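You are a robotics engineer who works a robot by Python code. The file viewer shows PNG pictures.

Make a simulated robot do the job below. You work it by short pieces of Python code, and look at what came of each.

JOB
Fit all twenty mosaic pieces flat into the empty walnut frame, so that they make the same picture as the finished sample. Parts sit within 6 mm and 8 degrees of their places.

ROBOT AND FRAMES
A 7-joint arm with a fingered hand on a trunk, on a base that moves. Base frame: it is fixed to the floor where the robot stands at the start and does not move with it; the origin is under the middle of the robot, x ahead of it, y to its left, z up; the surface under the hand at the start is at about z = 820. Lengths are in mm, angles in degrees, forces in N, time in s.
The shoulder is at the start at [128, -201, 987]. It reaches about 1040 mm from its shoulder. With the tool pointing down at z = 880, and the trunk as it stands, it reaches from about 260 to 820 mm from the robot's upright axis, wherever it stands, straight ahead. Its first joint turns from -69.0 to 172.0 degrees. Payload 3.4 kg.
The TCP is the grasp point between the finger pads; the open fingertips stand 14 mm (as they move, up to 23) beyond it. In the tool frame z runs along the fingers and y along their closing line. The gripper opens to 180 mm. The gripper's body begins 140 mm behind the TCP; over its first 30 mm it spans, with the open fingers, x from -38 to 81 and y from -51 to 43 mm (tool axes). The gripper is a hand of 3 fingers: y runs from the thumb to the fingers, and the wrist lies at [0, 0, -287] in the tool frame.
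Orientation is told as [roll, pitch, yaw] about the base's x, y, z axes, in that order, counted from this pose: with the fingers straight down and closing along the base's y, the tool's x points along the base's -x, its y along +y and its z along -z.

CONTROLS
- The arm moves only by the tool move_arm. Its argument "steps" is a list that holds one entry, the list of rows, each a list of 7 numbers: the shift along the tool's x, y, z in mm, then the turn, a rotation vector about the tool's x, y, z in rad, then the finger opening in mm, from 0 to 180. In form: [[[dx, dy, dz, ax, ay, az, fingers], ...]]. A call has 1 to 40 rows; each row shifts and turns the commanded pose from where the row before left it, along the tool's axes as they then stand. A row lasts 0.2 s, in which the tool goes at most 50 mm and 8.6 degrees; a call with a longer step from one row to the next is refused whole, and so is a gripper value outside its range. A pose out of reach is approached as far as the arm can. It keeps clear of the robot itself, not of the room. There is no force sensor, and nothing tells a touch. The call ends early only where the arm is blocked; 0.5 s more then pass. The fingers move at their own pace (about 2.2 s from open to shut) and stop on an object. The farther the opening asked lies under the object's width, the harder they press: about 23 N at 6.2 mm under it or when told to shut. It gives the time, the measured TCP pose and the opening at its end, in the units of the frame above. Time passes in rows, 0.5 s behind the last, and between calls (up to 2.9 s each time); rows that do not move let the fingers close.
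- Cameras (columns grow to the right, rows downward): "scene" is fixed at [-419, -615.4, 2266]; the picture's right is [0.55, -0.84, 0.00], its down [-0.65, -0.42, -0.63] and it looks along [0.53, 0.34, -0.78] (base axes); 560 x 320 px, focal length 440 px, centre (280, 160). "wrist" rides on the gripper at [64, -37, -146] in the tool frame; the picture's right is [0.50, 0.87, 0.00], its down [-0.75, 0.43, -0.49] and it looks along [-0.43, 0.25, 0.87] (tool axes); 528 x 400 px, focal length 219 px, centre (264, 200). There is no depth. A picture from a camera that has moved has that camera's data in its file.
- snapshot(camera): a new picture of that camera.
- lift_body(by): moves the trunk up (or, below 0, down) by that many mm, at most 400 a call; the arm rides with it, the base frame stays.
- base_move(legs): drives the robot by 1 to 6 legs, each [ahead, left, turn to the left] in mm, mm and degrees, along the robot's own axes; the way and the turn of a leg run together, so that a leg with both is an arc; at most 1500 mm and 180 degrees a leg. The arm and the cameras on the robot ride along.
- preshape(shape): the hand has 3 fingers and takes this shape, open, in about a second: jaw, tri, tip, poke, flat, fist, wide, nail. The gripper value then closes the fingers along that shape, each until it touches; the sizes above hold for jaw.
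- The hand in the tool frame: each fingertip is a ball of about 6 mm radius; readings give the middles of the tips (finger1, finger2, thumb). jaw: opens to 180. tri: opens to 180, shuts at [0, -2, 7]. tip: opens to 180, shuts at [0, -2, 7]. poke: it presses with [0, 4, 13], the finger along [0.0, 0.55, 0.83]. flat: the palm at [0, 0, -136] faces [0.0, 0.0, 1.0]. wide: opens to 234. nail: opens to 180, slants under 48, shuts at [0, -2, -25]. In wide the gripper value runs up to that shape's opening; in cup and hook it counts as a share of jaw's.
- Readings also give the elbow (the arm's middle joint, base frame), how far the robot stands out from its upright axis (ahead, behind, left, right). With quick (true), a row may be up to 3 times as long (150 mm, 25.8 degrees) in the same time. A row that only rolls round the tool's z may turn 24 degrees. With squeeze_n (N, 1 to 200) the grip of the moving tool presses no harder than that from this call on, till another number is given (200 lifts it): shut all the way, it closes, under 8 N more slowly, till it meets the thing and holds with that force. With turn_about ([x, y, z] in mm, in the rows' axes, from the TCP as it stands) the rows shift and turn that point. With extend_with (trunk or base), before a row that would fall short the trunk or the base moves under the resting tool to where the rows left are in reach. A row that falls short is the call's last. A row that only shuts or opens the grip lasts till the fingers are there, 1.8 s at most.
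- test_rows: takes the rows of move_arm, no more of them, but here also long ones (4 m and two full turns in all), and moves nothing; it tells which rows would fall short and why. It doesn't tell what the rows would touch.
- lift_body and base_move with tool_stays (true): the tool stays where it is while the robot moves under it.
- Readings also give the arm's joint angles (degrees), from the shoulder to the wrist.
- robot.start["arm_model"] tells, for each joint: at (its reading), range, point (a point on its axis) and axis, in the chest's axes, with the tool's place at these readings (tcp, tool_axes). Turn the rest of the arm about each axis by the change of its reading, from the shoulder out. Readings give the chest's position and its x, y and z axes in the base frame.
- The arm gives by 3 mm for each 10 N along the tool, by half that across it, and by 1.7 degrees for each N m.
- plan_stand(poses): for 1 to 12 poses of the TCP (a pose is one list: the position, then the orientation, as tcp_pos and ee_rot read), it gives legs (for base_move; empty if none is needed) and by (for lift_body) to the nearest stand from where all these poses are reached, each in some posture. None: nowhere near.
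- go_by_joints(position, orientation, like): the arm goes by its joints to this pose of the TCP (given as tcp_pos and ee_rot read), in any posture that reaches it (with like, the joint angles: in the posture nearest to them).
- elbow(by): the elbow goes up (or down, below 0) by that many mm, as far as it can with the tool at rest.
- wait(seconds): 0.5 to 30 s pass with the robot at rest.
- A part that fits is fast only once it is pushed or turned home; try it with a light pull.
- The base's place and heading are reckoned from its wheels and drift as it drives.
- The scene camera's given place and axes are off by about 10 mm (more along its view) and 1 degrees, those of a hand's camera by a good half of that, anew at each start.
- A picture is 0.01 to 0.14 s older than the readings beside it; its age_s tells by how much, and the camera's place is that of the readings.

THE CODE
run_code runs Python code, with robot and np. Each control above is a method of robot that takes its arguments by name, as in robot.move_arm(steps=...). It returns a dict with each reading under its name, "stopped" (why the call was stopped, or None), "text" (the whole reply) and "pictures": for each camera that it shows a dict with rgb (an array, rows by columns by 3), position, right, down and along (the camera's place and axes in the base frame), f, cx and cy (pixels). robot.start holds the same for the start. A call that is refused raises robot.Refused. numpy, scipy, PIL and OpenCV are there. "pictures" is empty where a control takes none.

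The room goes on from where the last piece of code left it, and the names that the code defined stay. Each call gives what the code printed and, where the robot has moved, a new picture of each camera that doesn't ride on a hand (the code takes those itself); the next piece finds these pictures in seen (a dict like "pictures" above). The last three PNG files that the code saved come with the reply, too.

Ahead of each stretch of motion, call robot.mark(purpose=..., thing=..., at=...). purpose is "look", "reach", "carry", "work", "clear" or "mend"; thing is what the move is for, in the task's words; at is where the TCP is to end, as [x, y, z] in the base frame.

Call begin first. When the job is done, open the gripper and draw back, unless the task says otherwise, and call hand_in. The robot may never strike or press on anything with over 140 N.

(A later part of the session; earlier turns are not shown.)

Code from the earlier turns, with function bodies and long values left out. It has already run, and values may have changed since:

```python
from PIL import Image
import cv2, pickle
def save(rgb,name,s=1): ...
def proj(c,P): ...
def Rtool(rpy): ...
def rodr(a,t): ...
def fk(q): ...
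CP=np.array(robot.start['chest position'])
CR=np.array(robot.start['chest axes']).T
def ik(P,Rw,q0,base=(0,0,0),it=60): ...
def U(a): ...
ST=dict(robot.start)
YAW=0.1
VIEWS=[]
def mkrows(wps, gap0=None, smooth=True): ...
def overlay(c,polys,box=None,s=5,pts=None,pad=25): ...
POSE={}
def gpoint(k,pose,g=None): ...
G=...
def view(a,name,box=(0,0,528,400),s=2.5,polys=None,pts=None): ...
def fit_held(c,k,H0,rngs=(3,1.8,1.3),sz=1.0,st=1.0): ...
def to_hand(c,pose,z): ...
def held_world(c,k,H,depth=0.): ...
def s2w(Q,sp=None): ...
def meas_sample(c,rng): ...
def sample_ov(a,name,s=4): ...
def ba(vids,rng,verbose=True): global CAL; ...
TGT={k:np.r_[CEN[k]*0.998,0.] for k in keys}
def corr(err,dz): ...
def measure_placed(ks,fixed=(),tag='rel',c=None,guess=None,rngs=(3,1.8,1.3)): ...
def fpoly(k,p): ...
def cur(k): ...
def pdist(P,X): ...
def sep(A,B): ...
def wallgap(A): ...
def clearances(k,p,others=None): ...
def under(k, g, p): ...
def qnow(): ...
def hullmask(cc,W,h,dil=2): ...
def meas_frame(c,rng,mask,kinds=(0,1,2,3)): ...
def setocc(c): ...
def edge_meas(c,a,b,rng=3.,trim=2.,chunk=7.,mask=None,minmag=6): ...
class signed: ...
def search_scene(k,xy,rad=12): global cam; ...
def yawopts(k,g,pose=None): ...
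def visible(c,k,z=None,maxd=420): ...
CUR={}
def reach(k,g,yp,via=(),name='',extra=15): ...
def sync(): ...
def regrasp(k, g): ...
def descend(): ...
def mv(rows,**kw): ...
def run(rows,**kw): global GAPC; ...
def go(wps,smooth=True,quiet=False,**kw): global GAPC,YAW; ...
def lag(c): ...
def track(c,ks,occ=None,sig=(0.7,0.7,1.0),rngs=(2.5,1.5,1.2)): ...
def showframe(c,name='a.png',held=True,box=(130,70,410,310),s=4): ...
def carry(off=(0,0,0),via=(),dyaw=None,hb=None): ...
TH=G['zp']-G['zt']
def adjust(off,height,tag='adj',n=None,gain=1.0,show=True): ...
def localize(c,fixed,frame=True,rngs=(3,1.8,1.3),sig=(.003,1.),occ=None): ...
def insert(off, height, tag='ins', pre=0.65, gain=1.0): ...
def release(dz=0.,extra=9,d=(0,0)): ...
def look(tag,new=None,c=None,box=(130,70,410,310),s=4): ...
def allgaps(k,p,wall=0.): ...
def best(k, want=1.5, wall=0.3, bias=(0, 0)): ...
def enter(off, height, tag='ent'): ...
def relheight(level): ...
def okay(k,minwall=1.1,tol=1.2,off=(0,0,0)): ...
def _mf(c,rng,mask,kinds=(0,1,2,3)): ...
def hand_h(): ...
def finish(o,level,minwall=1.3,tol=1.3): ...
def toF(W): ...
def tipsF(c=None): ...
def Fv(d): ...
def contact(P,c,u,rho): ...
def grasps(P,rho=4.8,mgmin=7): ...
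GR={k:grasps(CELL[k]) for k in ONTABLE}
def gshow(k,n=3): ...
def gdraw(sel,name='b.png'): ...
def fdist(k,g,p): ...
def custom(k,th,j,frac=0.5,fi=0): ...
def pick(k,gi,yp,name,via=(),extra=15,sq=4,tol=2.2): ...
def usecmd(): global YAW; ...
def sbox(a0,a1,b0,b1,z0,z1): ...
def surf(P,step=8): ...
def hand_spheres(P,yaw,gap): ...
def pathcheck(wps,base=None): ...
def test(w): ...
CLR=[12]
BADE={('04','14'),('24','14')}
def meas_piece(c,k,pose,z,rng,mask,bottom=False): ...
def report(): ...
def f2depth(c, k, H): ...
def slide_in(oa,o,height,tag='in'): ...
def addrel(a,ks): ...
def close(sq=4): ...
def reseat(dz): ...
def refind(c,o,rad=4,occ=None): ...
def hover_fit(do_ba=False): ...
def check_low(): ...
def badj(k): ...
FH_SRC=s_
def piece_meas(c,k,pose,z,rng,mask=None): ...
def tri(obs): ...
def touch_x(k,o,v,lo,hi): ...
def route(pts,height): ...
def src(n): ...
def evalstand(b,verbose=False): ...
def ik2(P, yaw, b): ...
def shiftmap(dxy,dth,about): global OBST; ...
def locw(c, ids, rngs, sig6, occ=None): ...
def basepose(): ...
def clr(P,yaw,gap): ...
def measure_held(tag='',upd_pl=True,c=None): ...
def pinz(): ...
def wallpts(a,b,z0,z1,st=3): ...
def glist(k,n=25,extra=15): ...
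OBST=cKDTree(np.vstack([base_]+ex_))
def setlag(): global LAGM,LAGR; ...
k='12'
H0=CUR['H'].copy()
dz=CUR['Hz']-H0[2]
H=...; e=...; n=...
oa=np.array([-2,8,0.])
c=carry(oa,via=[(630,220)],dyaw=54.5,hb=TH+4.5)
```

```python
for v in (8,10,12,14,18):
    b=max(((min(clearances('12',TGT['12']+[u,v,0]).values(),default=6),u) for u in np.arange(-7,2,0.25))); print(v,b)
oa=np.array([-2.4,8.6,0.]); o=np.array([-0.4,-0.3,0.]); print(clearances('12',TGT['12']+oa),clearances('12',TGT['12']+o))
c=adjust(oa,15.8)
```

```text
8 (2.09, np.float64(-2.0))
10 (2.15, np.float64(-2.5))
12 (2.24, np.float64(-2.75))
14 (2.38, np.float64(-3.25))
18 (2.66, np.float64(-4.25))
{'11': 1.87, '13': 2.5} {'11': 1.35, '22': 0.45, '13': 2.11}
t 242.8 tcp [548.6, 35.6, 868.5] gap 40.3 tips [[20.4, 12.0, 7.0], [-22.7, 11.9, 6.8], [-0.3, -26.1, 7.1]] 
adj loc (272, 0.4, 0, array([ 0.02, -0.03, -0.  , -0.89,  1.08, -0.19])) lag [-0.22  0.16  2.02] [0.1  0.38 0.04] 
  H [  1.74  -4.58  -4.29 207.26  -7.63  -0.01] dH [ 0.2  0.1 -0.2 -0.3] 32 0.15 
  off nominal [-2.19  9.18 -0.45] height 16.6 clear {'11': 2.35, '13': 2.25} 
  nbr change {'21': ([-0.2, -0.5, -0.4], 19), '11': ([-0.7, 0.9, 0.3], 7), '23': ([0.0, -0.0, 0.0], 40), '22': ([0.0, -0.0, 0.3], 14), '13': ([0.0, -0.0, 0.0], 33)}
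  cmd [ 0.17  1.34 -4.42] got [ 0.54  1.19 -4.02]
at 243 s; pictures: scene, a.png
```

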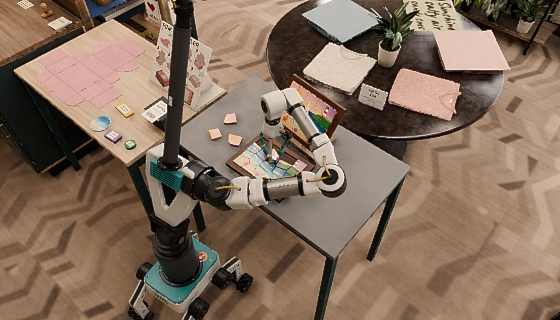

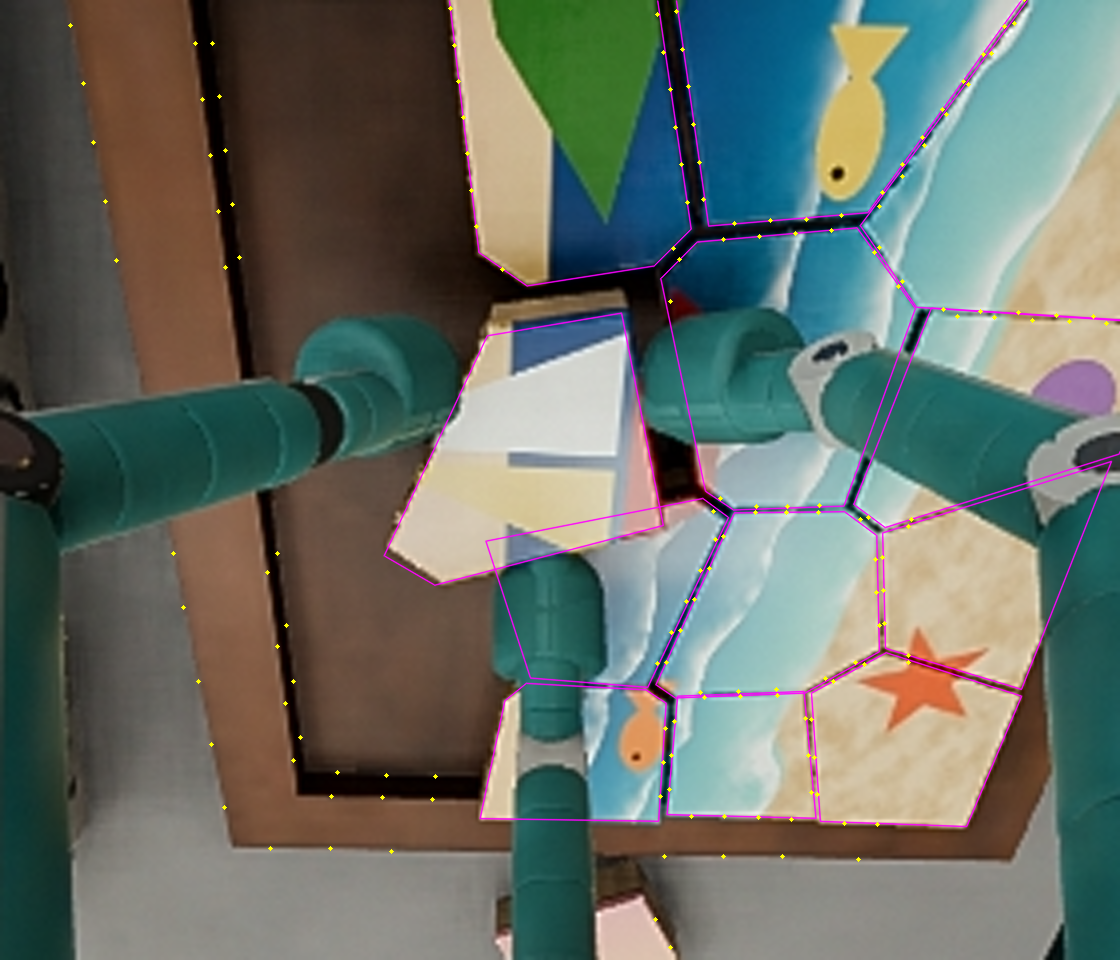

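```python
cl=[v for v in VIEWS if v['tag']=='low12'][0]; H0=to_hand(cl,POSE['12'],G['zp'])
with signed(): H,n,e=fit_held(cl,'12',H0,rngs=(4,2,1.3),sz=0.5,st=6)
print(H0.round(2),H.round(2),n,e)
cg=[v for v in VIEWS if v['tag']=='grip12'][0]
with signed(): H2,n,e=fit_held(cg,'12',CUR['H'],rngs=(2,1.3),sz=0.5,st=6)
print(H2.round(2),n,e)
ims=[overlay(v,[held_world(v,'12',h)],box=[215,135,315,230],s=6) for v,h in ((cl,H),(VIEWS[-1],CUR['H']))]
save(np.hstack([np.array(i) for i in ims]),'g.png')
```

```text
[ -1.48  -3.03  -4.19 207.8    0.     0.  ] [ -1.34  -2.62  -3.89 206.57  -7.78   0.24] 31 0.18920177850447817
[  1.74  -3.88  -4.16 206.65  -7.92  -1.36] 32 0.16616729647476017
at 243 s; pictures: g.png
```

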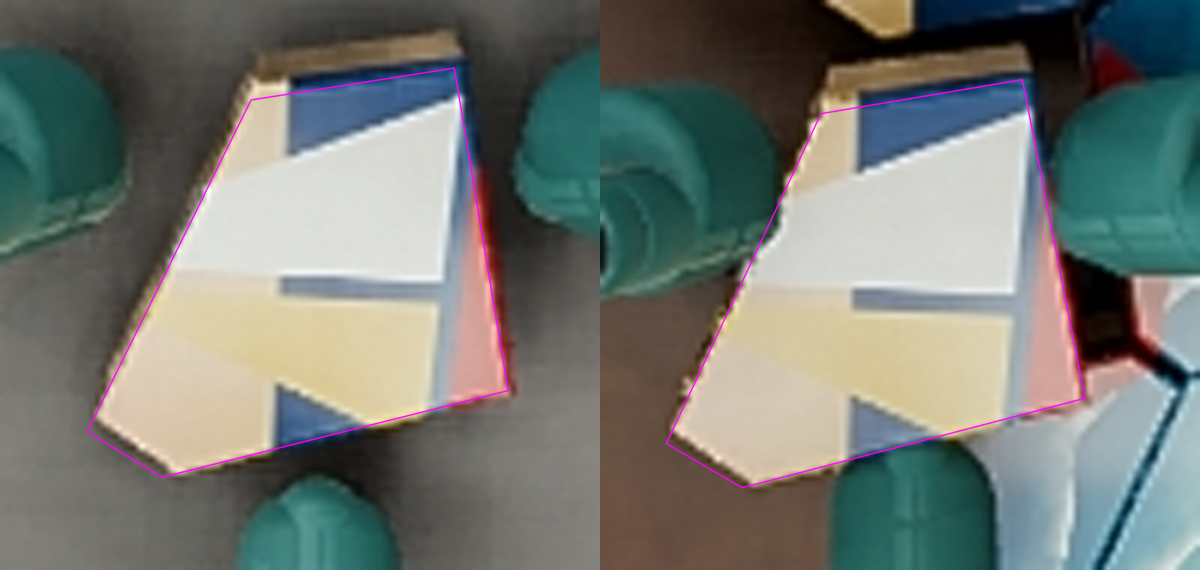

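```python
oa=(CUR['p']-TGT['12'])*[1,1,0]; o=np.array([-0.3,-0.3,-0.3])
c=slide_in(oa,o,relheight(2)+0.6)
finish(o,2,tol=1.2)
```

```text
t 244.2 tcp [540.3, 34.5, 862.3] gap 40.9 tips [[21.5, 12.0, 7.2], [-21.9, 12.2, 7.1], [-0.2, -27.2, 6.8]] 
in loc (258, 0.38, 0, array([-0.06, -0.09,  0.02, -0.34,  0.  , -0.44])) lag [ 0.24 -0.61  0.51] [ 0.1   0.25 -0.1 ] 
  H [  1.39  -4.87  -4.67 207.26  -7.26  -1.22] dH [-0.3 -0.2 -0.6 -0. ] 33 0.22 
  off nominal [ 0.73  0.45 -0.42] height 10.0 clear {'11': 2.82, '22': 0.96, '13': 0.87} 
  nbr change {'21': ([0.5, 0.1, -0.7], 20), '11': ([1.1, 0.3, 0.3], 6), '23': ([-0.0, -0.1, 0.1], 42), '22': ([0.2, -0.6, 0.5], 13), '13': ([0.0, -0.0, -0.0], 32)}
  cmd [-9.65 -0.65 -4.72] got [-9.14 -1.45 -6.32]
tcp over support 14.5
not released
at 244 s; pictures: scene, a.png
```

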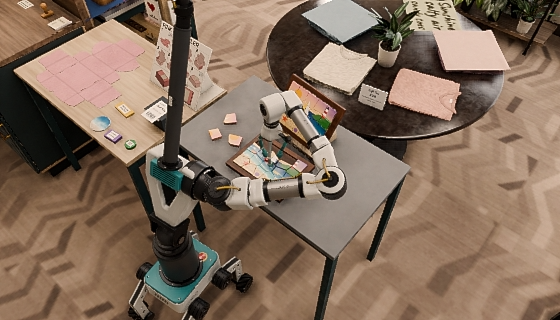

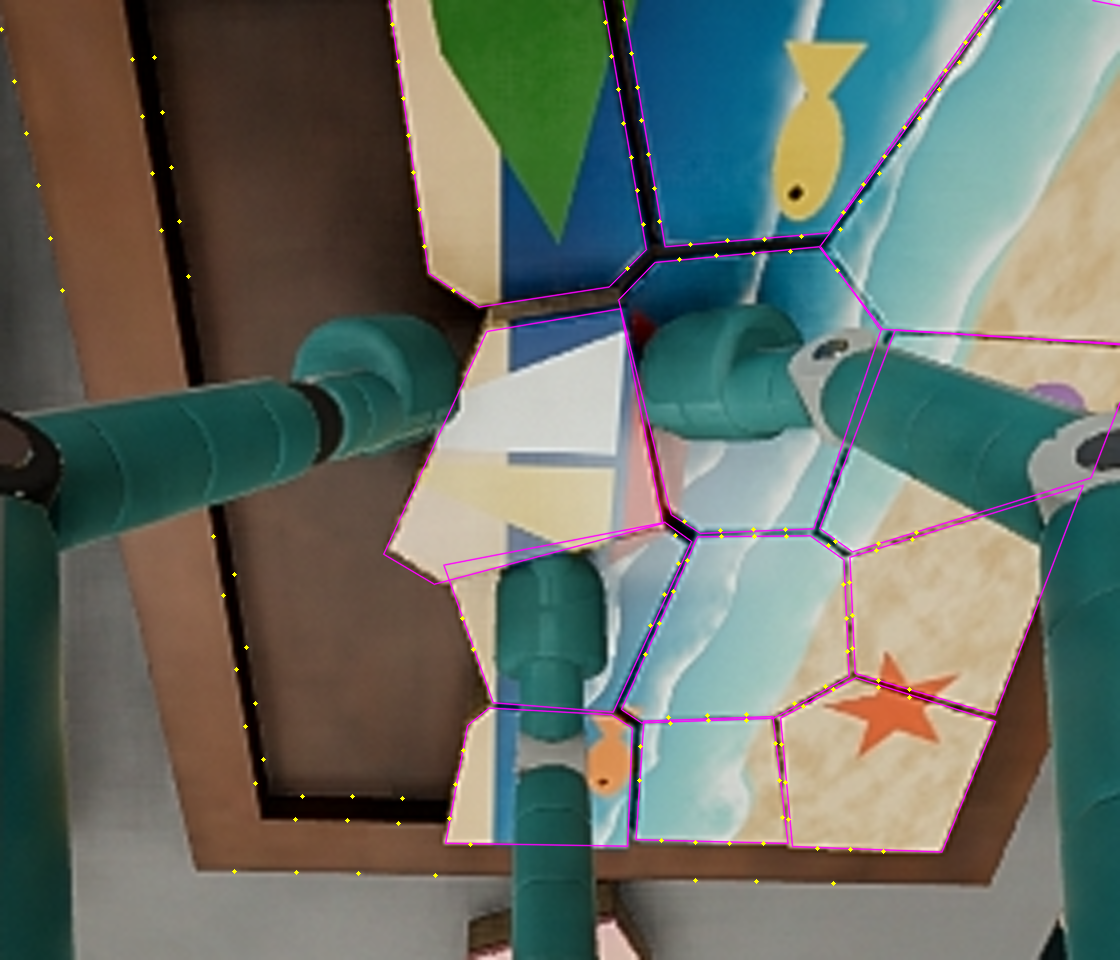

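```python
c=release(dz=1.0,d=(-0.6,-0.4))
```

```text
t 245.5 tcp [540.5, 34.7, 864.9] gap 49.4 tips [[27.3, 14.7, 7.0], [-26.9, 14.8, 7.0], [-0.3, -30.6, 7.2]] 
rel12 loc (278, 0.41, 0, array([-0.12, -0.02,  0.01,  0.37,  0.84, -0.59])) lag [ 1.07 -0.43  0.84] [ 0.1   0.3  -0.12]
  flat check: top -1.78 tilt [-4.8 -2. ] 33 0.19
   21 off [ 0.38 -0.07 -1.8 ] change [ 0.6  0.2 -1.4] (20, 6) 0.36 NOT USED
   30 off [-0.37 -0.18 -0.49] change [-0.4  0.1  0.8] (14, 4) 0.1 NOT USED
   31 off [ 0.06 -0.28  0.82] change [-0.2 -0.2  1. ] (11, 3) 0.13 
   14 off [ 0.72 -0.01 -0.02] change [ 0.1  0.6 -0.3] (19, 4) 0.2 NOT USED
   10 off [-0.8   1.06 -0.2 ] change [ 0.1 -0.  -0.6] (5, 2) 0.04 NOT USED
   11 off [-1.11  0.24 -0.59] change [-0.1  0.4  0.8] (13, 4) 0.27 
   32 off [ 0.81 -1.12  0.81] change [0.3 0.1 0.9] (6, 3) 0.12 NOT USED
   22 off [-0.49 -1.16  0.27] change [-0.1 -0.7 -1.4] (16, 7) 0.27 
   20 off [ 1.19  0.4  -0.41] change [-0.5  0.2  0. ] (16, 4) 0.22 
   33 off [-0.12  0.09  0.55] change [ 0.6 -1.3  0.4] (31, 4) 0.22 
   13 off [0.79 1.37 1.35] change [0.6 0.1 0.8] (36, 6) 0.2 
   12 off [-0.01 -0.44 -0.45] change [-0. -0.  0.] (20, 5) 0.3 
  clear {'11': 2.21, '22': 1.61, '13': 2.2}
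drop shift [-0.74 -0.89 -0.03] in hand [0.24 1.13]
at 246 s; pictures: scene, a.png
```

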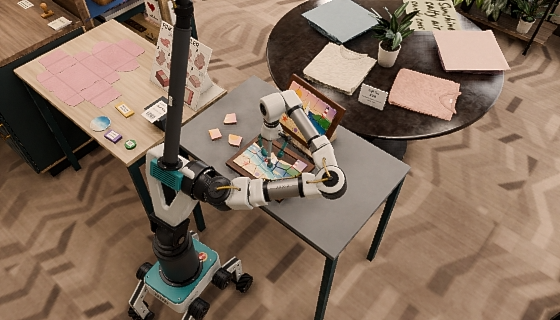

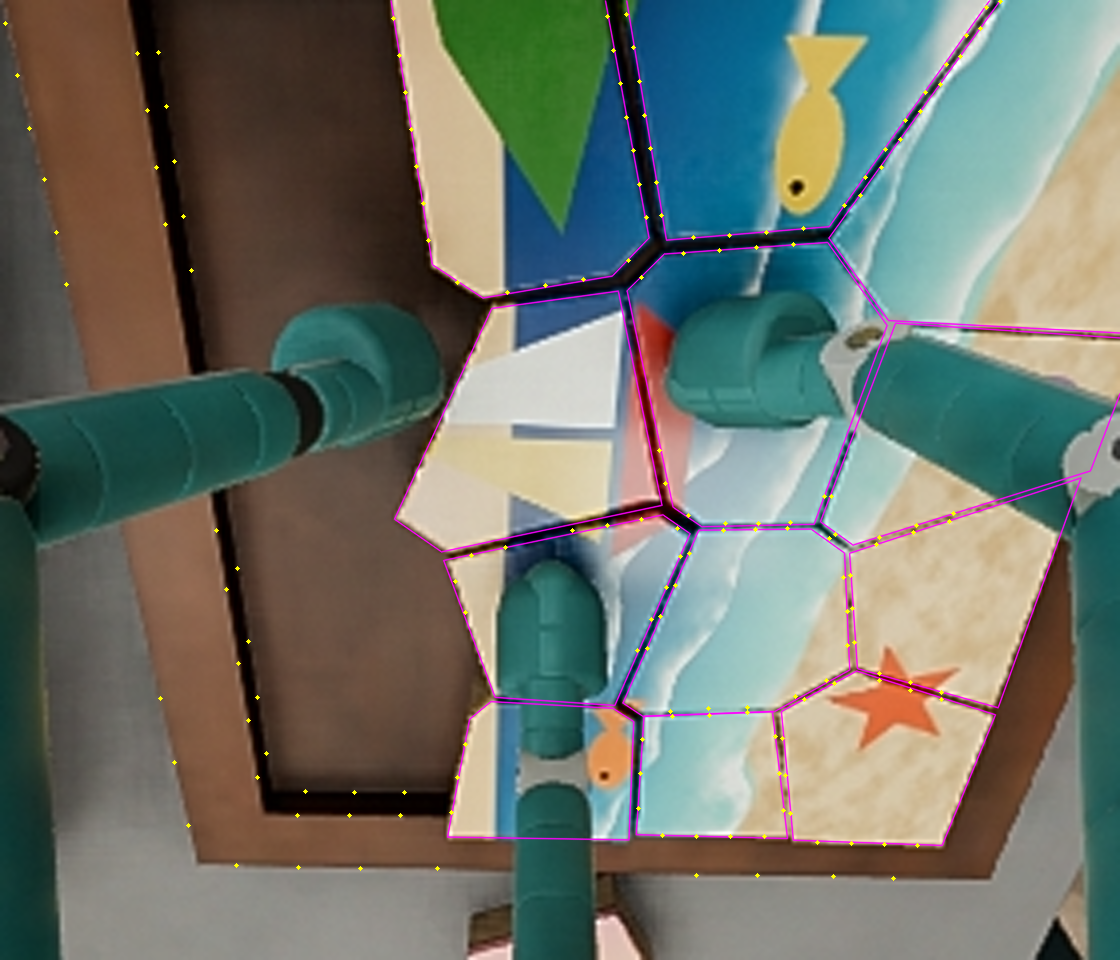

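```python
setlag(); gshow('03',5); glist('03',24,13); gdraw([('03',0),('02',0),('01',0),('00',0)])
for k in ('02','01','00'): gshow(k,3)
```

```text
03 # 0 th 64 sc 47.7 gap 49.2 [ 26. -10. -28.] dl 0.0 mg 7.4 gapn 174 to 3 under [1, 0, 2] [(190, 150.7, 56.5, -34, 81), (290, 30.7, 296.5, 86, -159), (310, 270.7, 176.5, -154, -39)]
03 # 4 th 30 sc 50.3 gap 51.2 [-26.  24.   6.] dl 3.0 mg 5.8 gapn 170 to 89 under [2, 1, 2] [(156, 116.7, 22.5, 1, 115), (276, 236.7, 142.5, -119, -5), (324, -3.3, 262.5, 121, -125)]
03 # 24 th 116 sc 72.5 gap 53.6 [-26.  40.   8.] dl 3.0 mg 6.7 gapn 186 to 183 under [1, 2, 2] [(122, 82.7, -11.5, 35, 150), (242, 202.7, 108.5, -85, 30), (358, -37.3, 228.5, 155, -90)]
03 # 37 th 76 sc 82.7 gap 51.3 [ 14. -22. -40.] dl 3.0 mg 5.7 gapn 174 to 3 under [1, 0, 2] [(202, 162.7, 68.5, -45, 70)]
03 # 40 th 52 sc 85.6 gap 50.5 [ 38.   2. -16.] dl 3.0 mg 3.5 gapn 174 to 3 under [2, 0, 2] [(178, 138.7, 44.5, -21, 93), (298, 258.7, 164.5, -141, -27), (302, 18.7, 284.5, 99, -147)]
0 th 64 sc 47.7 gap 49.2 [ 26. -10. -28.] dl 0.0 mg 7.4 gapn 174 to 3 yaw 30.7 clr [-4, 38, 38] [1, 0, 2]
1 th 62 sc 48.1 gap 49.5 [ 28.  -8. -26.] dl 3.0 mg 9.3 gapn 174 to 3 yaw 28.7 clr [-3, 38, 38] [1, 0, 2]
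2 th 62 sc 48.2 gap 49.2 [ 28.  -8. -26.] dl 0.0 mg 6.6 gapn 174 to 3 yaw 28.7 clr [-3, 39, 39] [1, 0, 2]
3 th 60 sc 48.2 gap 49.6 [ 30.  -6. -24.] dl 3.0 mg 8.2 gapn 174 to 3 yaw 26.7 clr [-2, 38, 38] [1, 0, 2]
4 th 30 sc 50.3 gap 51.2 [-26.  24.   6.] dl 3.0 mg 5.8 gapn 170 to 89 yaw 116.7 clr [38, 38, 20] [2, 1, 2]
5 th 64 sc 50.4 gap 49.5 [ 26. -10. -28.] dl 3.0 mg 10.2 gapn 174 to 3 yaw 30.7 clr [-5, 37, 37] [1, 0, 2]
6 th 58 sc 52.1 gap 49.7 [ 32.  -4. -22.] dl 3.0 mg 7.0 gapn 174 to 3 yaw 24.7 clr [-1, 39, 39] [2, 0, 2]
7 th 66 sc 53.2 gap 49.3 [ 24. -12. -30.] dl 0.0 mg 6.7 gapn 174 to 3 yaw 32.7 clr [-5, 37, 37] [1, 0, 2]
8 th 66 sc 54.4 gap 49.6 [ 24. -12. -30.] dl 3.0 mg 9.5 gapn 174 to 3 yaw 32.7 clr [-6, 37, 37] [1, 0, 2]
9 th 60 sc 55.3 gap 49.2 [ 30.  -6. -24.] dl 0.0 mg 5.4 gapn 174 to 3 yaw 26.7 clr [-1, 39, 39] [2, 0, 2]
10 th 28 sc 55.5 gap 51.2 [-24.  26.   8.] dl 3.0 mg 5.2 gapn 170 to 89 yaw 114.7 clr [36, 36, 22] [2, 1, 2]
11 th 68 sc 58.5 gap 49.8 [ 22. -14. -32.] dl 3.0 mg 8.7 gapn 174 to 3 yaw 34.7 clr [-7, 36, 36] [1, 0, 2]
12 th 32 sc 58.8 gap 51.3 [-28.  22.   4.] dl 3.0 mg 4.7 gapn 170 to 89 yaw 118.7 clr [39, 39, 18] [2, 1, 2]
13 th 68 sc 61.4 gap 49.5 [ 22. -14. -32.] dl 0.0 mg 6.0 gapn 174 to 3 yaw 34.7 clr [-6, 37, 37] [1, 0, 2]
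14 th 70 sc 62.6 gap 50.1 [ 20. -16. -34.] dl 3.0 mg 8.0 gapn 174 to 3 yaw 36.7 clr [-8, 36, 36] [1, 0, 2]
15 th 56 sc 63.1 gap 49.9 [ 34.  -2. -20.] dl 3.0 mg 5.9 gapn 174 to 3 yaw 22.7 clr [1, 39, 39] [2, 0, 2]
16 th 30 sc 63.8 gap 50.7 [-26.  24.   6.] dl 0.0 mg 3.2 gapn 170 to 89 yaw 116.7 clr [40, 40, 23] [2, 1, 2]
17 th 26 sc 64.3 gap 51.4 [-22.  28.  10.] dl 3.0 mg 4.4 gapn 170 to 89 yaw 112.7 clr [34, 34, 24] [2, 1, 2]
18 th 58 sc 66.0 gap 49.4 [ 32.  -4. -22.] dl 0.0 mg 4.2 gapn 174 to 3 yaw 24.7 clr [0, 40, 40] [2, 0, 2]
19 th 72 sc 66.8 gap 50.4 [ 18. -18. -36.] dl 3.0 mg 7.3 gapn 174 to 3 yaw 38.7 clr [-8, 35, 35] [1, 0, 2]
20 th 28 sc 68.9 gap 50.7 [-24.  26.   8.] dl 0.0 mg 2.6 gapn 170 to 89 yaw 114.7 clr [38, 38, 24] [2, 1, 2]
21 th 70 sc 69.6 gap 49.8 [ 20. -16. -34.] dl 0.0 mg 5.3 gapn 174 to 3 yaw 36.7 clr [-7, 36, 36] [1, 0, 2]
22 th 34 sc 69.7 gap 51.4 [-30.  20.   2.] dl 3.0 mg 3.6 gapn 170 to 89 yaw 0.7 clr [17, 40, 40] [2, 1, 2]
23 th 32 sc 72.2 gap 50.7 [-28.  22.   4.] dl 0.0 mg 2.1 gapn 170 to 89 yaw 118.7 clr [42, 42, 21] [2, 1, 2]
02 # 0 th 110 sc 26.2 gap 49.1 [-20.  17.   4.] dl 0.0 mg 12.3 gapn 157 to 168 under [1, 2, 0] [(48, 63.8, 102.5, 99, 42), (168, 183.8, 222.5, -21, -78)]
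02 # 11 th 98 sc 47.5 gap 50.4 [-8. 29. 16.] dl 0.0 mg 7.2 gapn 157 to 168 under [1, 2, 2] [(42, 51.8, 90.5, 112, 55), (156, 171.8, 210.5, -8, -65)]
02 # 12 th 2 sc 50.4 gap 50.6 [ -8. -32.   5.] dl 0.0 mg 12.4 gapn 157 to 168 under [0, 1, 2] [(60, 75.8, 114.5, 87, 30), (180, 195.8, 234.5, -33, -90), (582, 315.8, -5.5, -153, 150)]
01 # 0 th 76 sc 19.3 gap 52.4 [ 14. -18.   6.] dl 0.0 mg 9.6 gapn 144 to 250 under [1, 2, 2] [(134, 123.5, 188.5, 50, -37), (254, 243.5, 308.5, -70, -157)]
01 # 12 th 64 sc 39.7 gap 55.4 [ 26.  -6. -17.] dl 3.0 mg 10.4 gapn 163 to 8 under [1, 0, 2] [(122, 111.5, 176.5, 62, -25), (242, 231.5, 296.5, -58, -145)]
01 # 14 th 88 sc 42.1 gap 53.9 [  2. -30.  -6.] dl 0.0 mg 8.2 gapn 144 to 250 under [1, 2, 2] [(104, 15.5, 80.5, 158, 72), (146, 135.5, 200.5, 38, -48)]
00 # 0 th 90 sc 47.4 gap 47.7 [  0. -30.  28.] dl 0.0 mg 8.7 gapn 178 to 269 under [1, 2, 2] [(148, 86.2, 202.5, 94, -46), (515, 326.2, 82.5, -146, 74)]
00 # 6 th 28 sc 52.5 gap 49.0 [-30.  32.  -7.] dl 0.0 mg 10.0 gapn 182 to 89 under [1, 1, 2] [(147, 24.2, 140.5, 156, 16), (206, 144.2, 260.5, 36, -104), (453, 264.2, 20.5, -84, 136)]
00 # 34 th 78 sc 68.1 gap 48.8 [ 12. -18.  40.] dl 0.0 mg 10.0 gapn 178 to 269 under [1, 1, 2] [(136, 74.2, 190.5, 106, -35), (256, 194.2, 310.5, -14, -155), (503, 314.2, 70.5, -134, 85)]
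at 246 s; pictures: b.png
```

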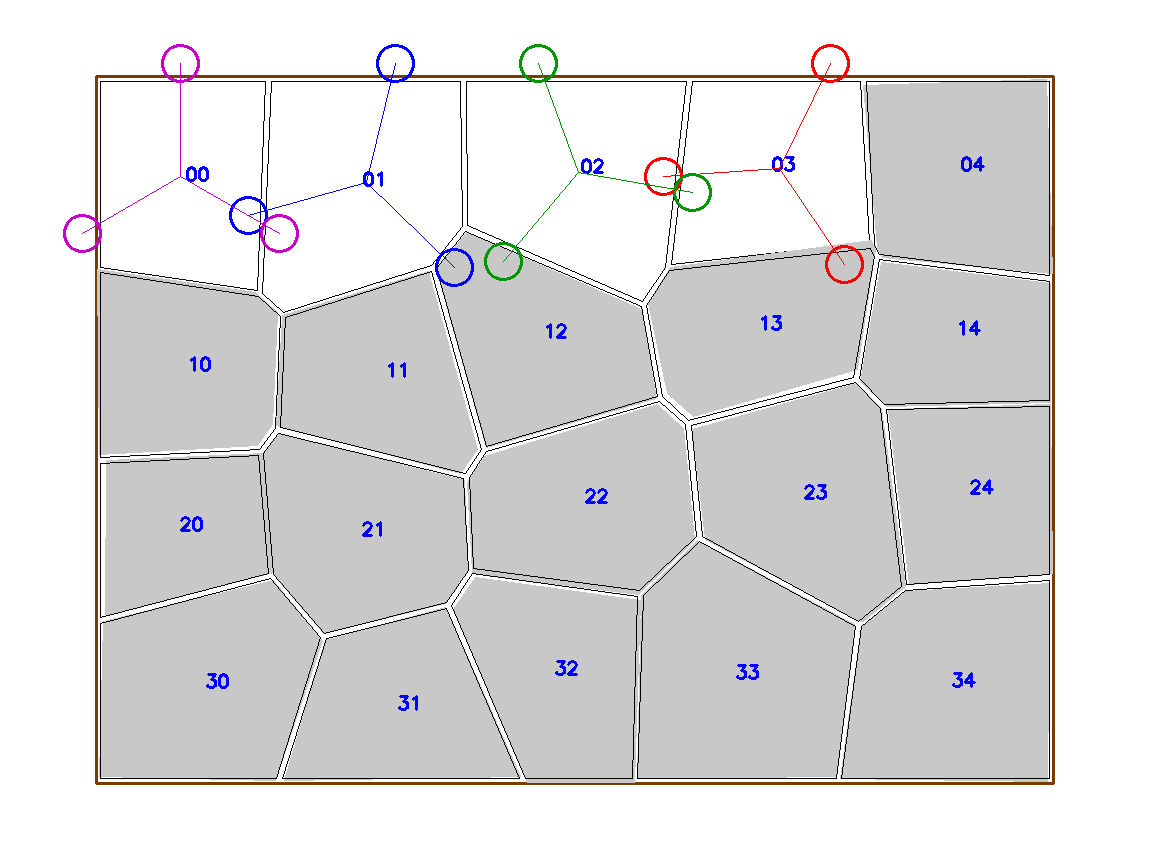

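```python
sc=seen['scene']; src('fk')
def armpts(q,base=None):
    base=base or basepose(); Rb=rodr([0,0,1],np.radians(base[2])); cp=Rb@CP+[base[0],base[1],0]; cr_=Rb@CR
    p,R,ax,pt=fk(q); return pt@cr_.T+cp,ax@cr_.T,cr_@p+cp
pt_,ax_,p_=armpts(qnow()); print(pt_.round(0),ax_.round(2),p_.round(0),ST['tcp_pos'],ST['elbow'])
W_=p_+[0,0,287]; off_=np.array([-8.5,9.,0])
X0,Y0,S_=235,70,9
im=np.array(Image.fromarray(sc['rgb']).crop((X0,Y0,X0+125,Y0+140)).resize((125*S_,140*S_),Image.BICUBIC))
def dr(P,col,r=4):
    uv=proj(sc,np.array(P)+off_); cv2.circle(im,(int((uv[0]-X0)*S_),int((uv[1]-Y0)*S_)),r,col,-1)
for P in pt_: dr(P,(255,0,0),6)
dr(W_,(0,255,0),6); dr(p_,(0,255,0),6)
for t_ in range(-100,101,25): dr(W_+ax_[5]*t_,(0,0,255) if t_>0 else (255,255,0))
for t_ in range(0,351,25): dr(W_-ax_[4]*t_,(255,0,255))
Image.fromarray(im).save('a.png')
```

```text
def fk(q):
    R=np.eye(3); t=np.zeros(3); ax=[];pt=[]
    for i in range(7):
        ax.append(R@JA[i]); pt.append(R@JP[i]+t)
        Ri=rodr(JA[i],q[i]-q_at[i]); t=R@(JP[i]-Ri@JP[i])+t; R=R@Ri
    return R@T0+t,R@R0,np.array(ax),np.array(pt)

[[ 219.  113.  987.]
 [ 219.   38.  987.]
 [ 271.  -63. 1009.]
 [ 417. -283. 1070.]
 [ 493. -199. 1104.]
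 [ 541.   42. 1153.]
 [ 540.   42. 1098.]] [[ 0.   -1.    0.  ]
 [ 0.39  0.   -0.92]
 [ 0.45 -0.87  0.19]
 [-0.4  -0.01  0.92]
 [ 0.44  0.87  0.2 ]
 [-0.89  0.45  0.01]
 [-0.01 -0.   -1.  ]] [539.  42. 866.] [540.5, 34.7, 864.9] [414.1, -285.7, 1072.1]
at 246 s; pictures: a.png
```

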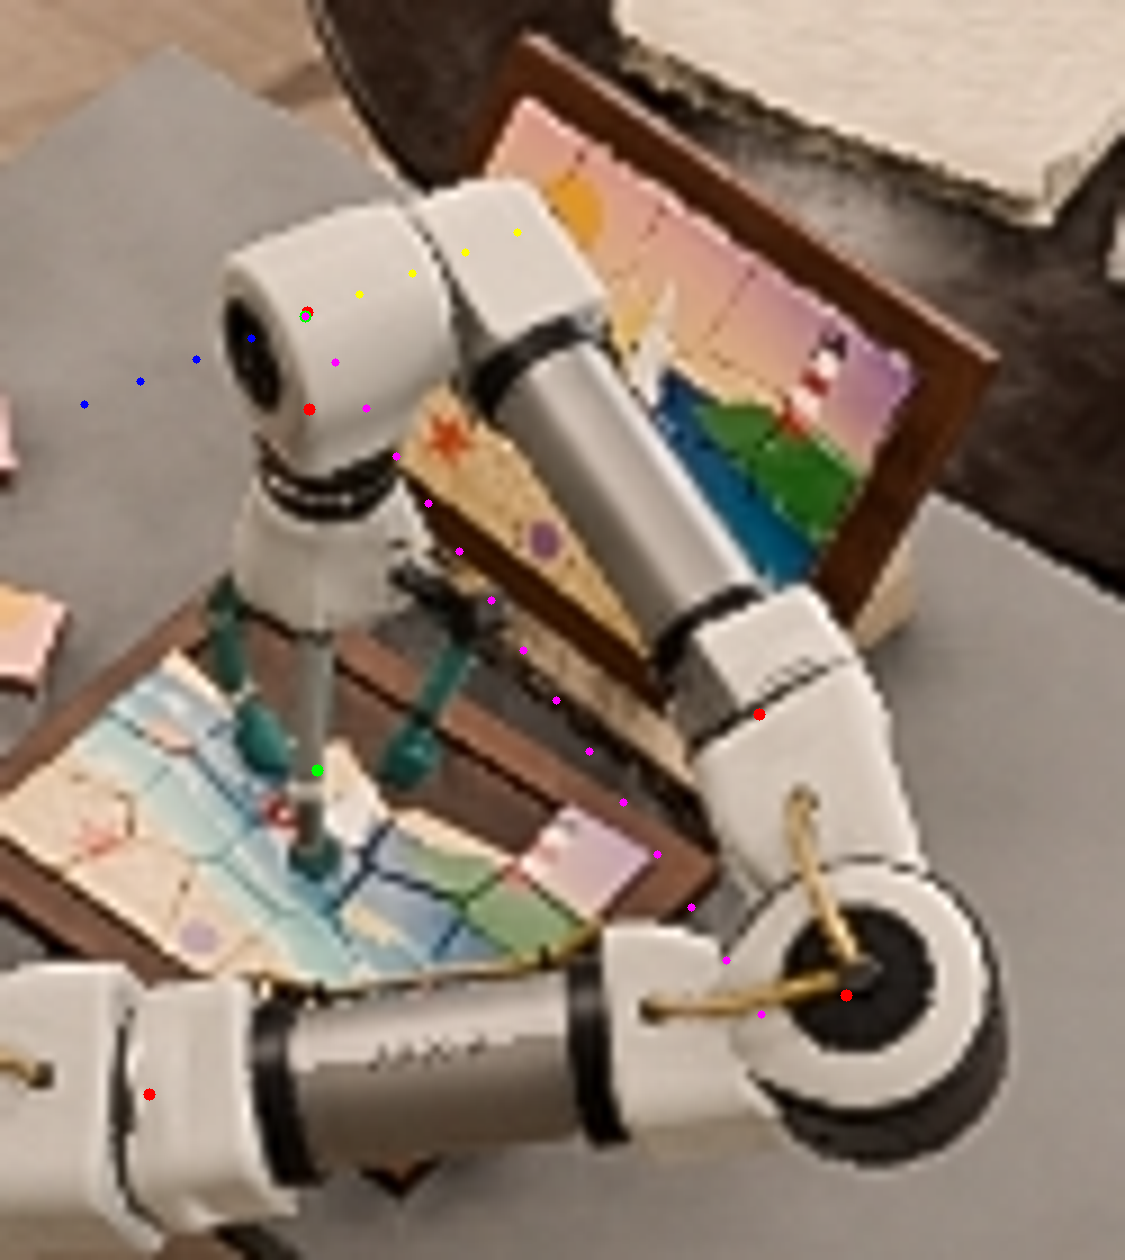

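```python
def armsph(q):
    pt,ax,p=armpts(q); W=pt[5]; S=[]
    L=(W-pt[4])@ax[4]
    for t in np.linspace(-40,L-75,9): S.append((*(pt[4]+ax[4]*t),42 if t<50 else 34))
    for t in (-55,-25,0,10):
        for s_ in (-62,-85): S.append((*(W+ax[4]*t+ax[5]*s_),38))
    for s_ in (-25,0): S.append((*(W+ax[5]*s_),52))
    for s_ in (0,-45): S.append((*(pt[3]+ax[3]*s_),62))
    return np.array(S)
def pathcheck(wps,base=None):
    rows,S=mkrows(wps); q=qnow(); worst=(1e9,); wa=(1e9,)
    for s in S:
        H=np.array(hand_spheres(s[:3],s[3],max(s[4],40))); d=OBST.query(H[:,:3])[0]-H[:,3]
        if d.min()<worst[0]: worst=(round(d.min()),int(d.argmin()),s[:4].round(0).tolist())
        q,e,el=ik(s[:3],Rtool([0,0,s[3]]),q,base or basepose(),8); A=armsph(q); d=OBST.query(A[:,:3])[0]-A[:,3]
        if d.min()<wa[0]: wa=(round(d.min()),int(d.argmin()),s[:3].round(0).tolist())
    print('arm',wa); return worst,wa[0]
g=GR['03'][0]; gp=gpoint('03',POSE['03'],g); print(gp)
for nm,q0 in (('13',[129.4,11.1,-96.2,56.8,-74.0,98.0,78.8]),('33',[129.2,-6.8,-101.2,30.8,-69.6,98.8,21.2])):
    q0=np.radians(q0); A=armsph(q0); d=OBST.query(A[:,:3])[0]-A[:,3]; print(nm,'then',d.min().round(),d.argmin())
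    for z in (872,841):
        q,e,el=ik([*gp,z],Rtool([0,0,150.7]),q0,basepose(),6); A=armsph(q); d=OBST.query(A[:,:3])[0]-A[:,3]; print('  ',z,round(e,1),np.degrees(q).round(0),el.round(0),d.min().round(),d.argmin(),A[d.argmin()].round(0))
print(OBST.data[OBST.data[:,1]<200][:,2].max())
v=[v for v in VIEWS if v['tag']=='hov13'][0]
D_=OBST.data; m=(D_[:,1]<200)&(D_[:,2]>1040)
im=np.array(Image.fromarray(sc['rgb']).crop((X0,Y0,X0+125,Y0+140)).resize((125*S_,140*S_),Image.BICUBIC))
for P in D_[m][::5]: dr(P,(0,255,255),1)
Image.fromarray(im[:500]).save('a.png')
```

```text
[890.70352575 207.57706152]
13 then 69.0 10
   872 43.3 [127.   8. -95.  36. -79. 101. -24.] [ 592.   17. 1087.] 50.0 6 [ 803.   95. 1135.   34.]
   841 37.1 [125.   9. -95.  38. -79.  98. -24.] [ 595.    9. 1073.] 26.0 7 [ 829.  105. 1115.   34.]
33 then 79.0 18
   872 0.0 [ 128.    7. -101.   32.  -74.   99.  -35.] [ 591.   26. 1092.] 52.0 6 [ 806.   94. 1139.   34.]
   841 0.0 [ 126.    8. -101.   36.  -74.   97.  -34.] [ 594.   15. 1078.] 27.0 7 [ 832.  103. 1117.   34.]
1055.4902764498509
at 246 s; pictures: a.png
```

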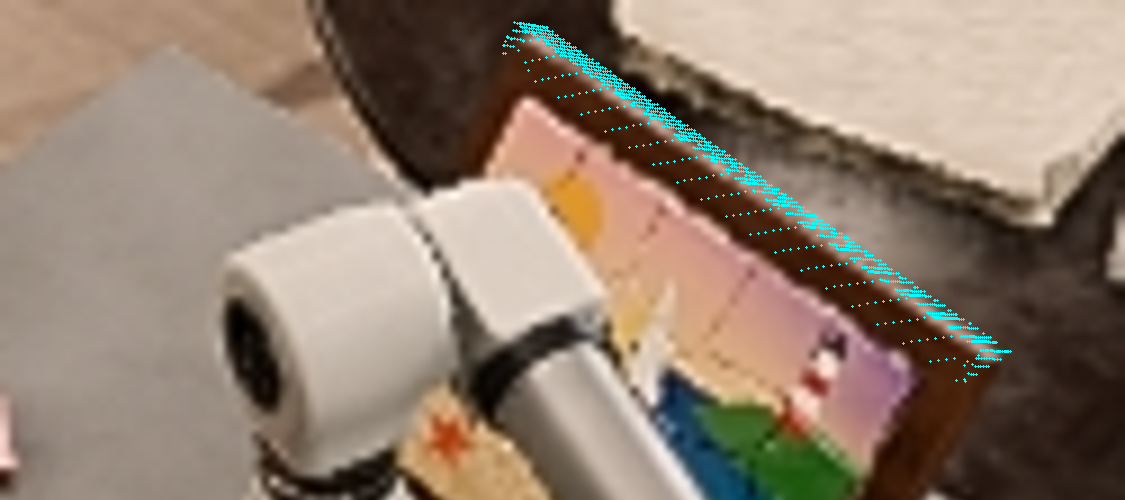

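```python
CLR[0]=15
c=reach('03',GR['03'][0],150.7,[(635,222),(815,255)],'plain pink sky',13); CUR['tol']=2.2
if c is not None:
    A=armsph(qnow()); d=OBST.query(A[:,:3])[0]-A[:,3]; print('arm now',d.min().round(),ST['elbow'],ST['chest position'])
    q,e,el=ik(np.array(ST['tcp_pos'])*[1,1,0]+[0,0,841],Rtool([0,0,YAW]),qnow(),basepose(),6); A=armsph(q); d=OBST.query(A[:,:3])[0]-A[:,3]; print('arm low',d.min().round(),e)
```

```text
arm (52, 6, [891.0, 208.0, 872.0])
sample clearance hand (21, 8, [728.0, 239.0, 898.0, 115.0]) forearm 52
rows 15 err [-1.6  0.7  0. ] 0.0 t 249.0 gap 65.0 q [126.1, 6.9, -91.3, 33.8, -82.6, 102.3, -33.4]
03 search [1. 1. 2.] [0.99 0.77]
['02', '03'] (13, 0.48, 0, array([ 0.08,  0.09,  0.06, -0.67, -0.04,  0.17]))
arm now 53.0 [593.4, 20.2, 1082.9] [205.9, 236.2, 993.4]
arm low 22.0 0.02715426156674165
at 249 s; pictures: scene, a.png
```

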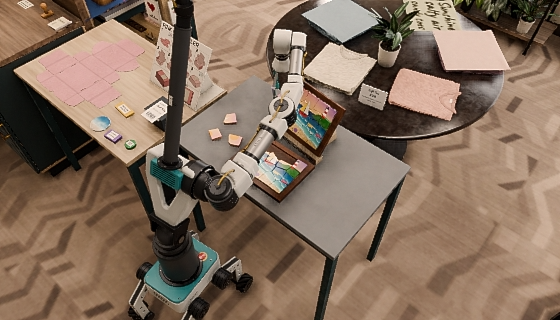

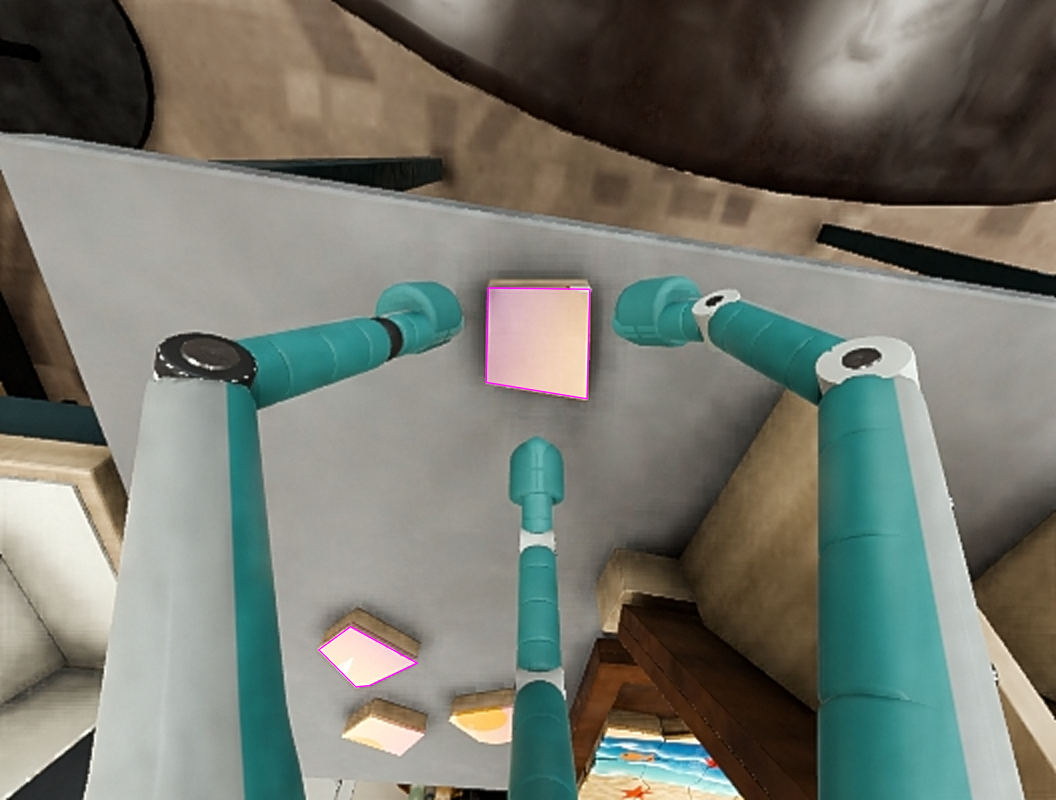

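```python
CUR['tol']=1.8; sync(); d=descend(); print(ST['elbow'])
if np.linalg.norm(d[:2])<4.5 and abs(d[2])<3.5: close(4)
```

```text
low: offset in hand [ 0.48 -0.94  1.7   0.09] z by readings 0.81 36 0.15
[592.6, 12.2, 1067.8]
corrected on closing
t 252.1 tcp [892.0, 207.7, 843.3] gap 48.1 tips [[26.1, 15.9, 7.0], [-24.8, 14.5, 6.7], [0.7, -29.8, 6.7]] 
held [ -1.46   1.13  -5.38 206.24   0.49  -3.63] vs plan [-2.92 -0.29 -0.88  0.24  0.49 -3.63] 35 0.11 f2 depth px 4.0
at 252 s; pictures: scene, g.png
```

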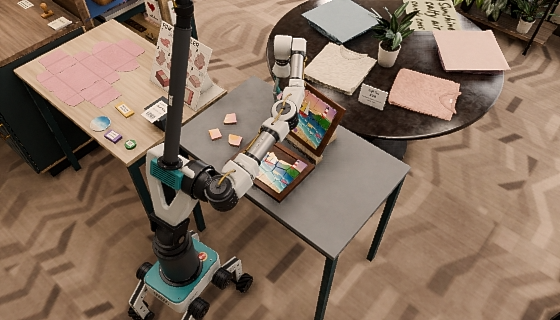

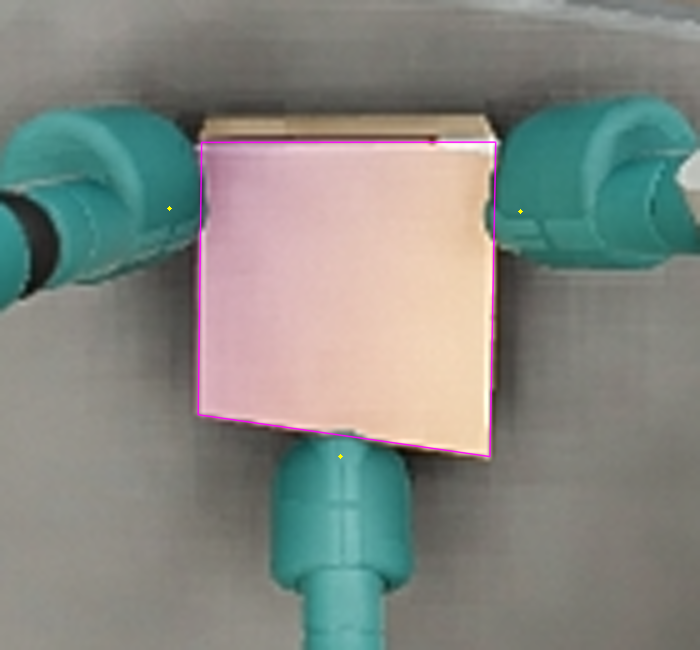

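```python
pinz(); oa=np.array([-4,6,0.]); o=np.array([0.3,-0.7,0.]); print(clearances('03',TGT['03']+oa),clearances('03',TGT['03']+o))
c=carry(oa,via=[(820,260),(640,232)],dyaw=56.5,hb=TH+4.5)
```

```text
Hz -5.2
{'04': 4.63, '13': 5.86, 'T': -4.58} {'14': 4.58, '04': 0.7, '13': -1.35, 'T': 2.12}
arm (23, 6, [892.0, 207.0, 843.0])
sample clearance hand (25, 15, [589.0, -28.0, 872.0, 56.0]) forearm 23
rows 19 err [-0.4 -0.1  1.2] 0.0 t 256.5 gap 47.3 q [133.6, 66.0, -89.1, 113.0, -73.4, 106.0, 82.9]
over loc (213, 0.32, 0, array([-0.1 ,  0.02,  0.1 ,  0.17,  1.01,  0.64])) lag [-1.56  0.66  0.8 ] [-0.26 -0.16  0.26] 
  H [ -1.95   0.59  -5.8  208.48   1.29  -2.67] dH [-0.4 -0.5 -0.6  2.2] 34 0.13 
  off nominal [-4.08  4.7   2.5 ] height 19.0 clear {'04': 4.9, '13': 4.6, 'T': -4.28} 
  nbr change {'14': ([-0.1, 0.1, 0.0], 24), '04': ([-0.1, -0.1, -0.1], 27), '13': ([0.2, 0.2, -0.1], 5), '12': ([-0.2, 0.2, -0.1], 19)}
at 257 s; pictures: scene, a.png
```

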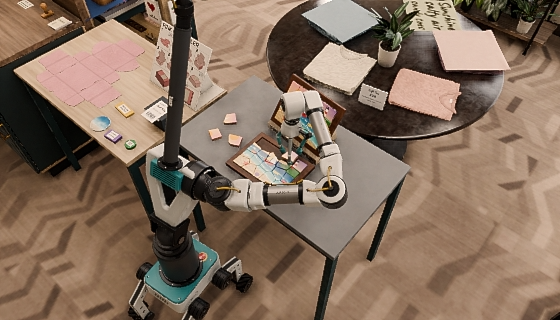

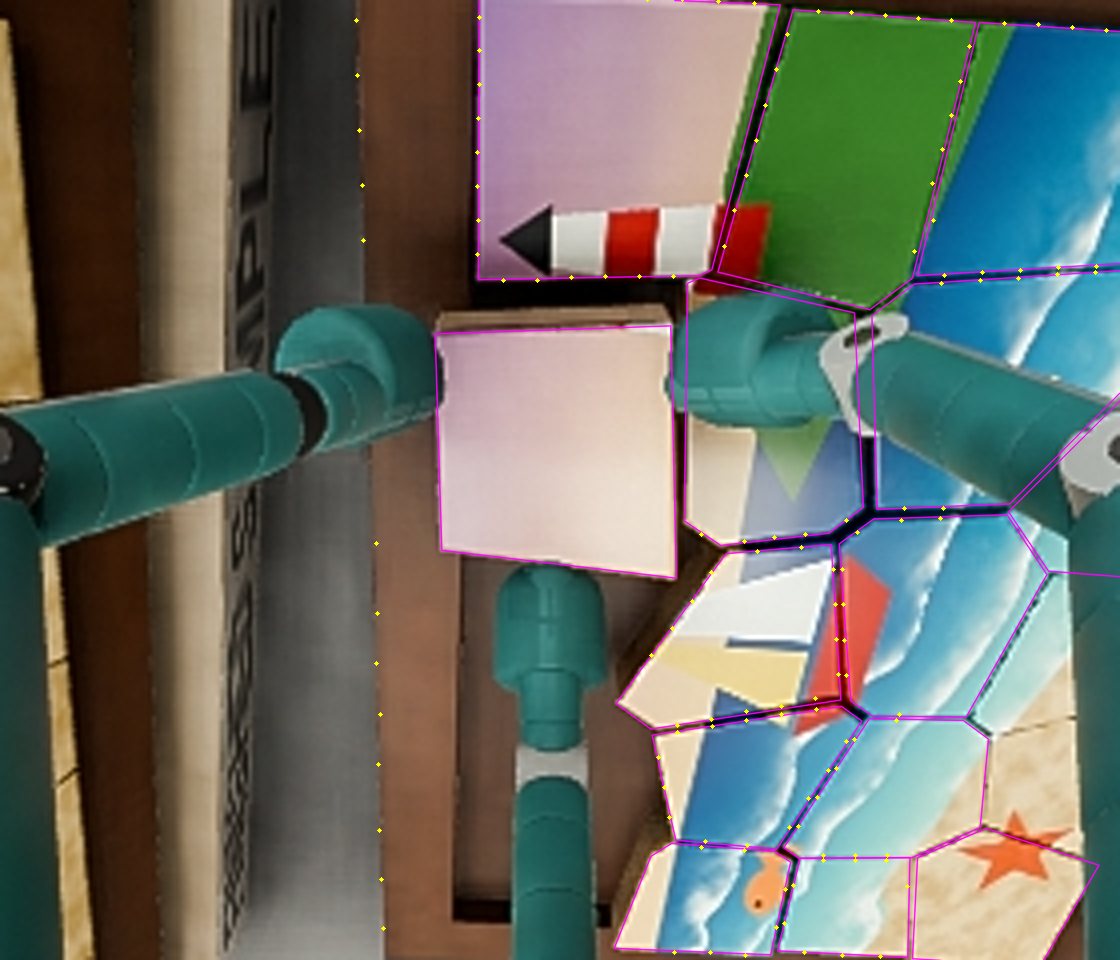

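```python
oa=np.array([-4,4.7,0.]); o=np.array([0.,-0.9,0.])
c=slide_in(oa,o,relheight(2)+1.0)
finish(o,2,minwall=1.6,tol=1.3)
```

```text
t 258.0 tcp [583.4, -29.2, 864.0] gap 47.3 tips [[27.7, 15.4, 7.4], [-25.2, 14.2, 7.0], [0.7, -29.8, 6.7]] 
in loc (215, 0.33, 0, array([-0.06,  0.02,  0.08,  0.11,  0.71,  0.37])) lag [ 0.65  1.5  -0.66] [-0.18 -0.09  0.34] 
  H [ -1.54   0.61  -6.35 208.25   0.91  -2.65] dH [ 0.7  0.2 -1.1 -0.2] 35 0.18 
  off nominal [-1.74  1.24 -0.14] height 8.8 clear {'04': 2.54, '13': 0.78, 'T': 0.13} 
  nbr change {'14': ([-0.1, 0.1, 0.0], 25), '04': ([-0.1, 0.1, -0.1], 21), '13': ([0.3, 0.3, -0.5], 5), '12': ([-0.2, -0.1, -0.5], 19)}
  cmd [-6.02 -3.39 -8.19] got [-3.94 -2.26 -9.67]
tcp over support 15.1
not released
at 258 s; pictures: scene, a.png
```

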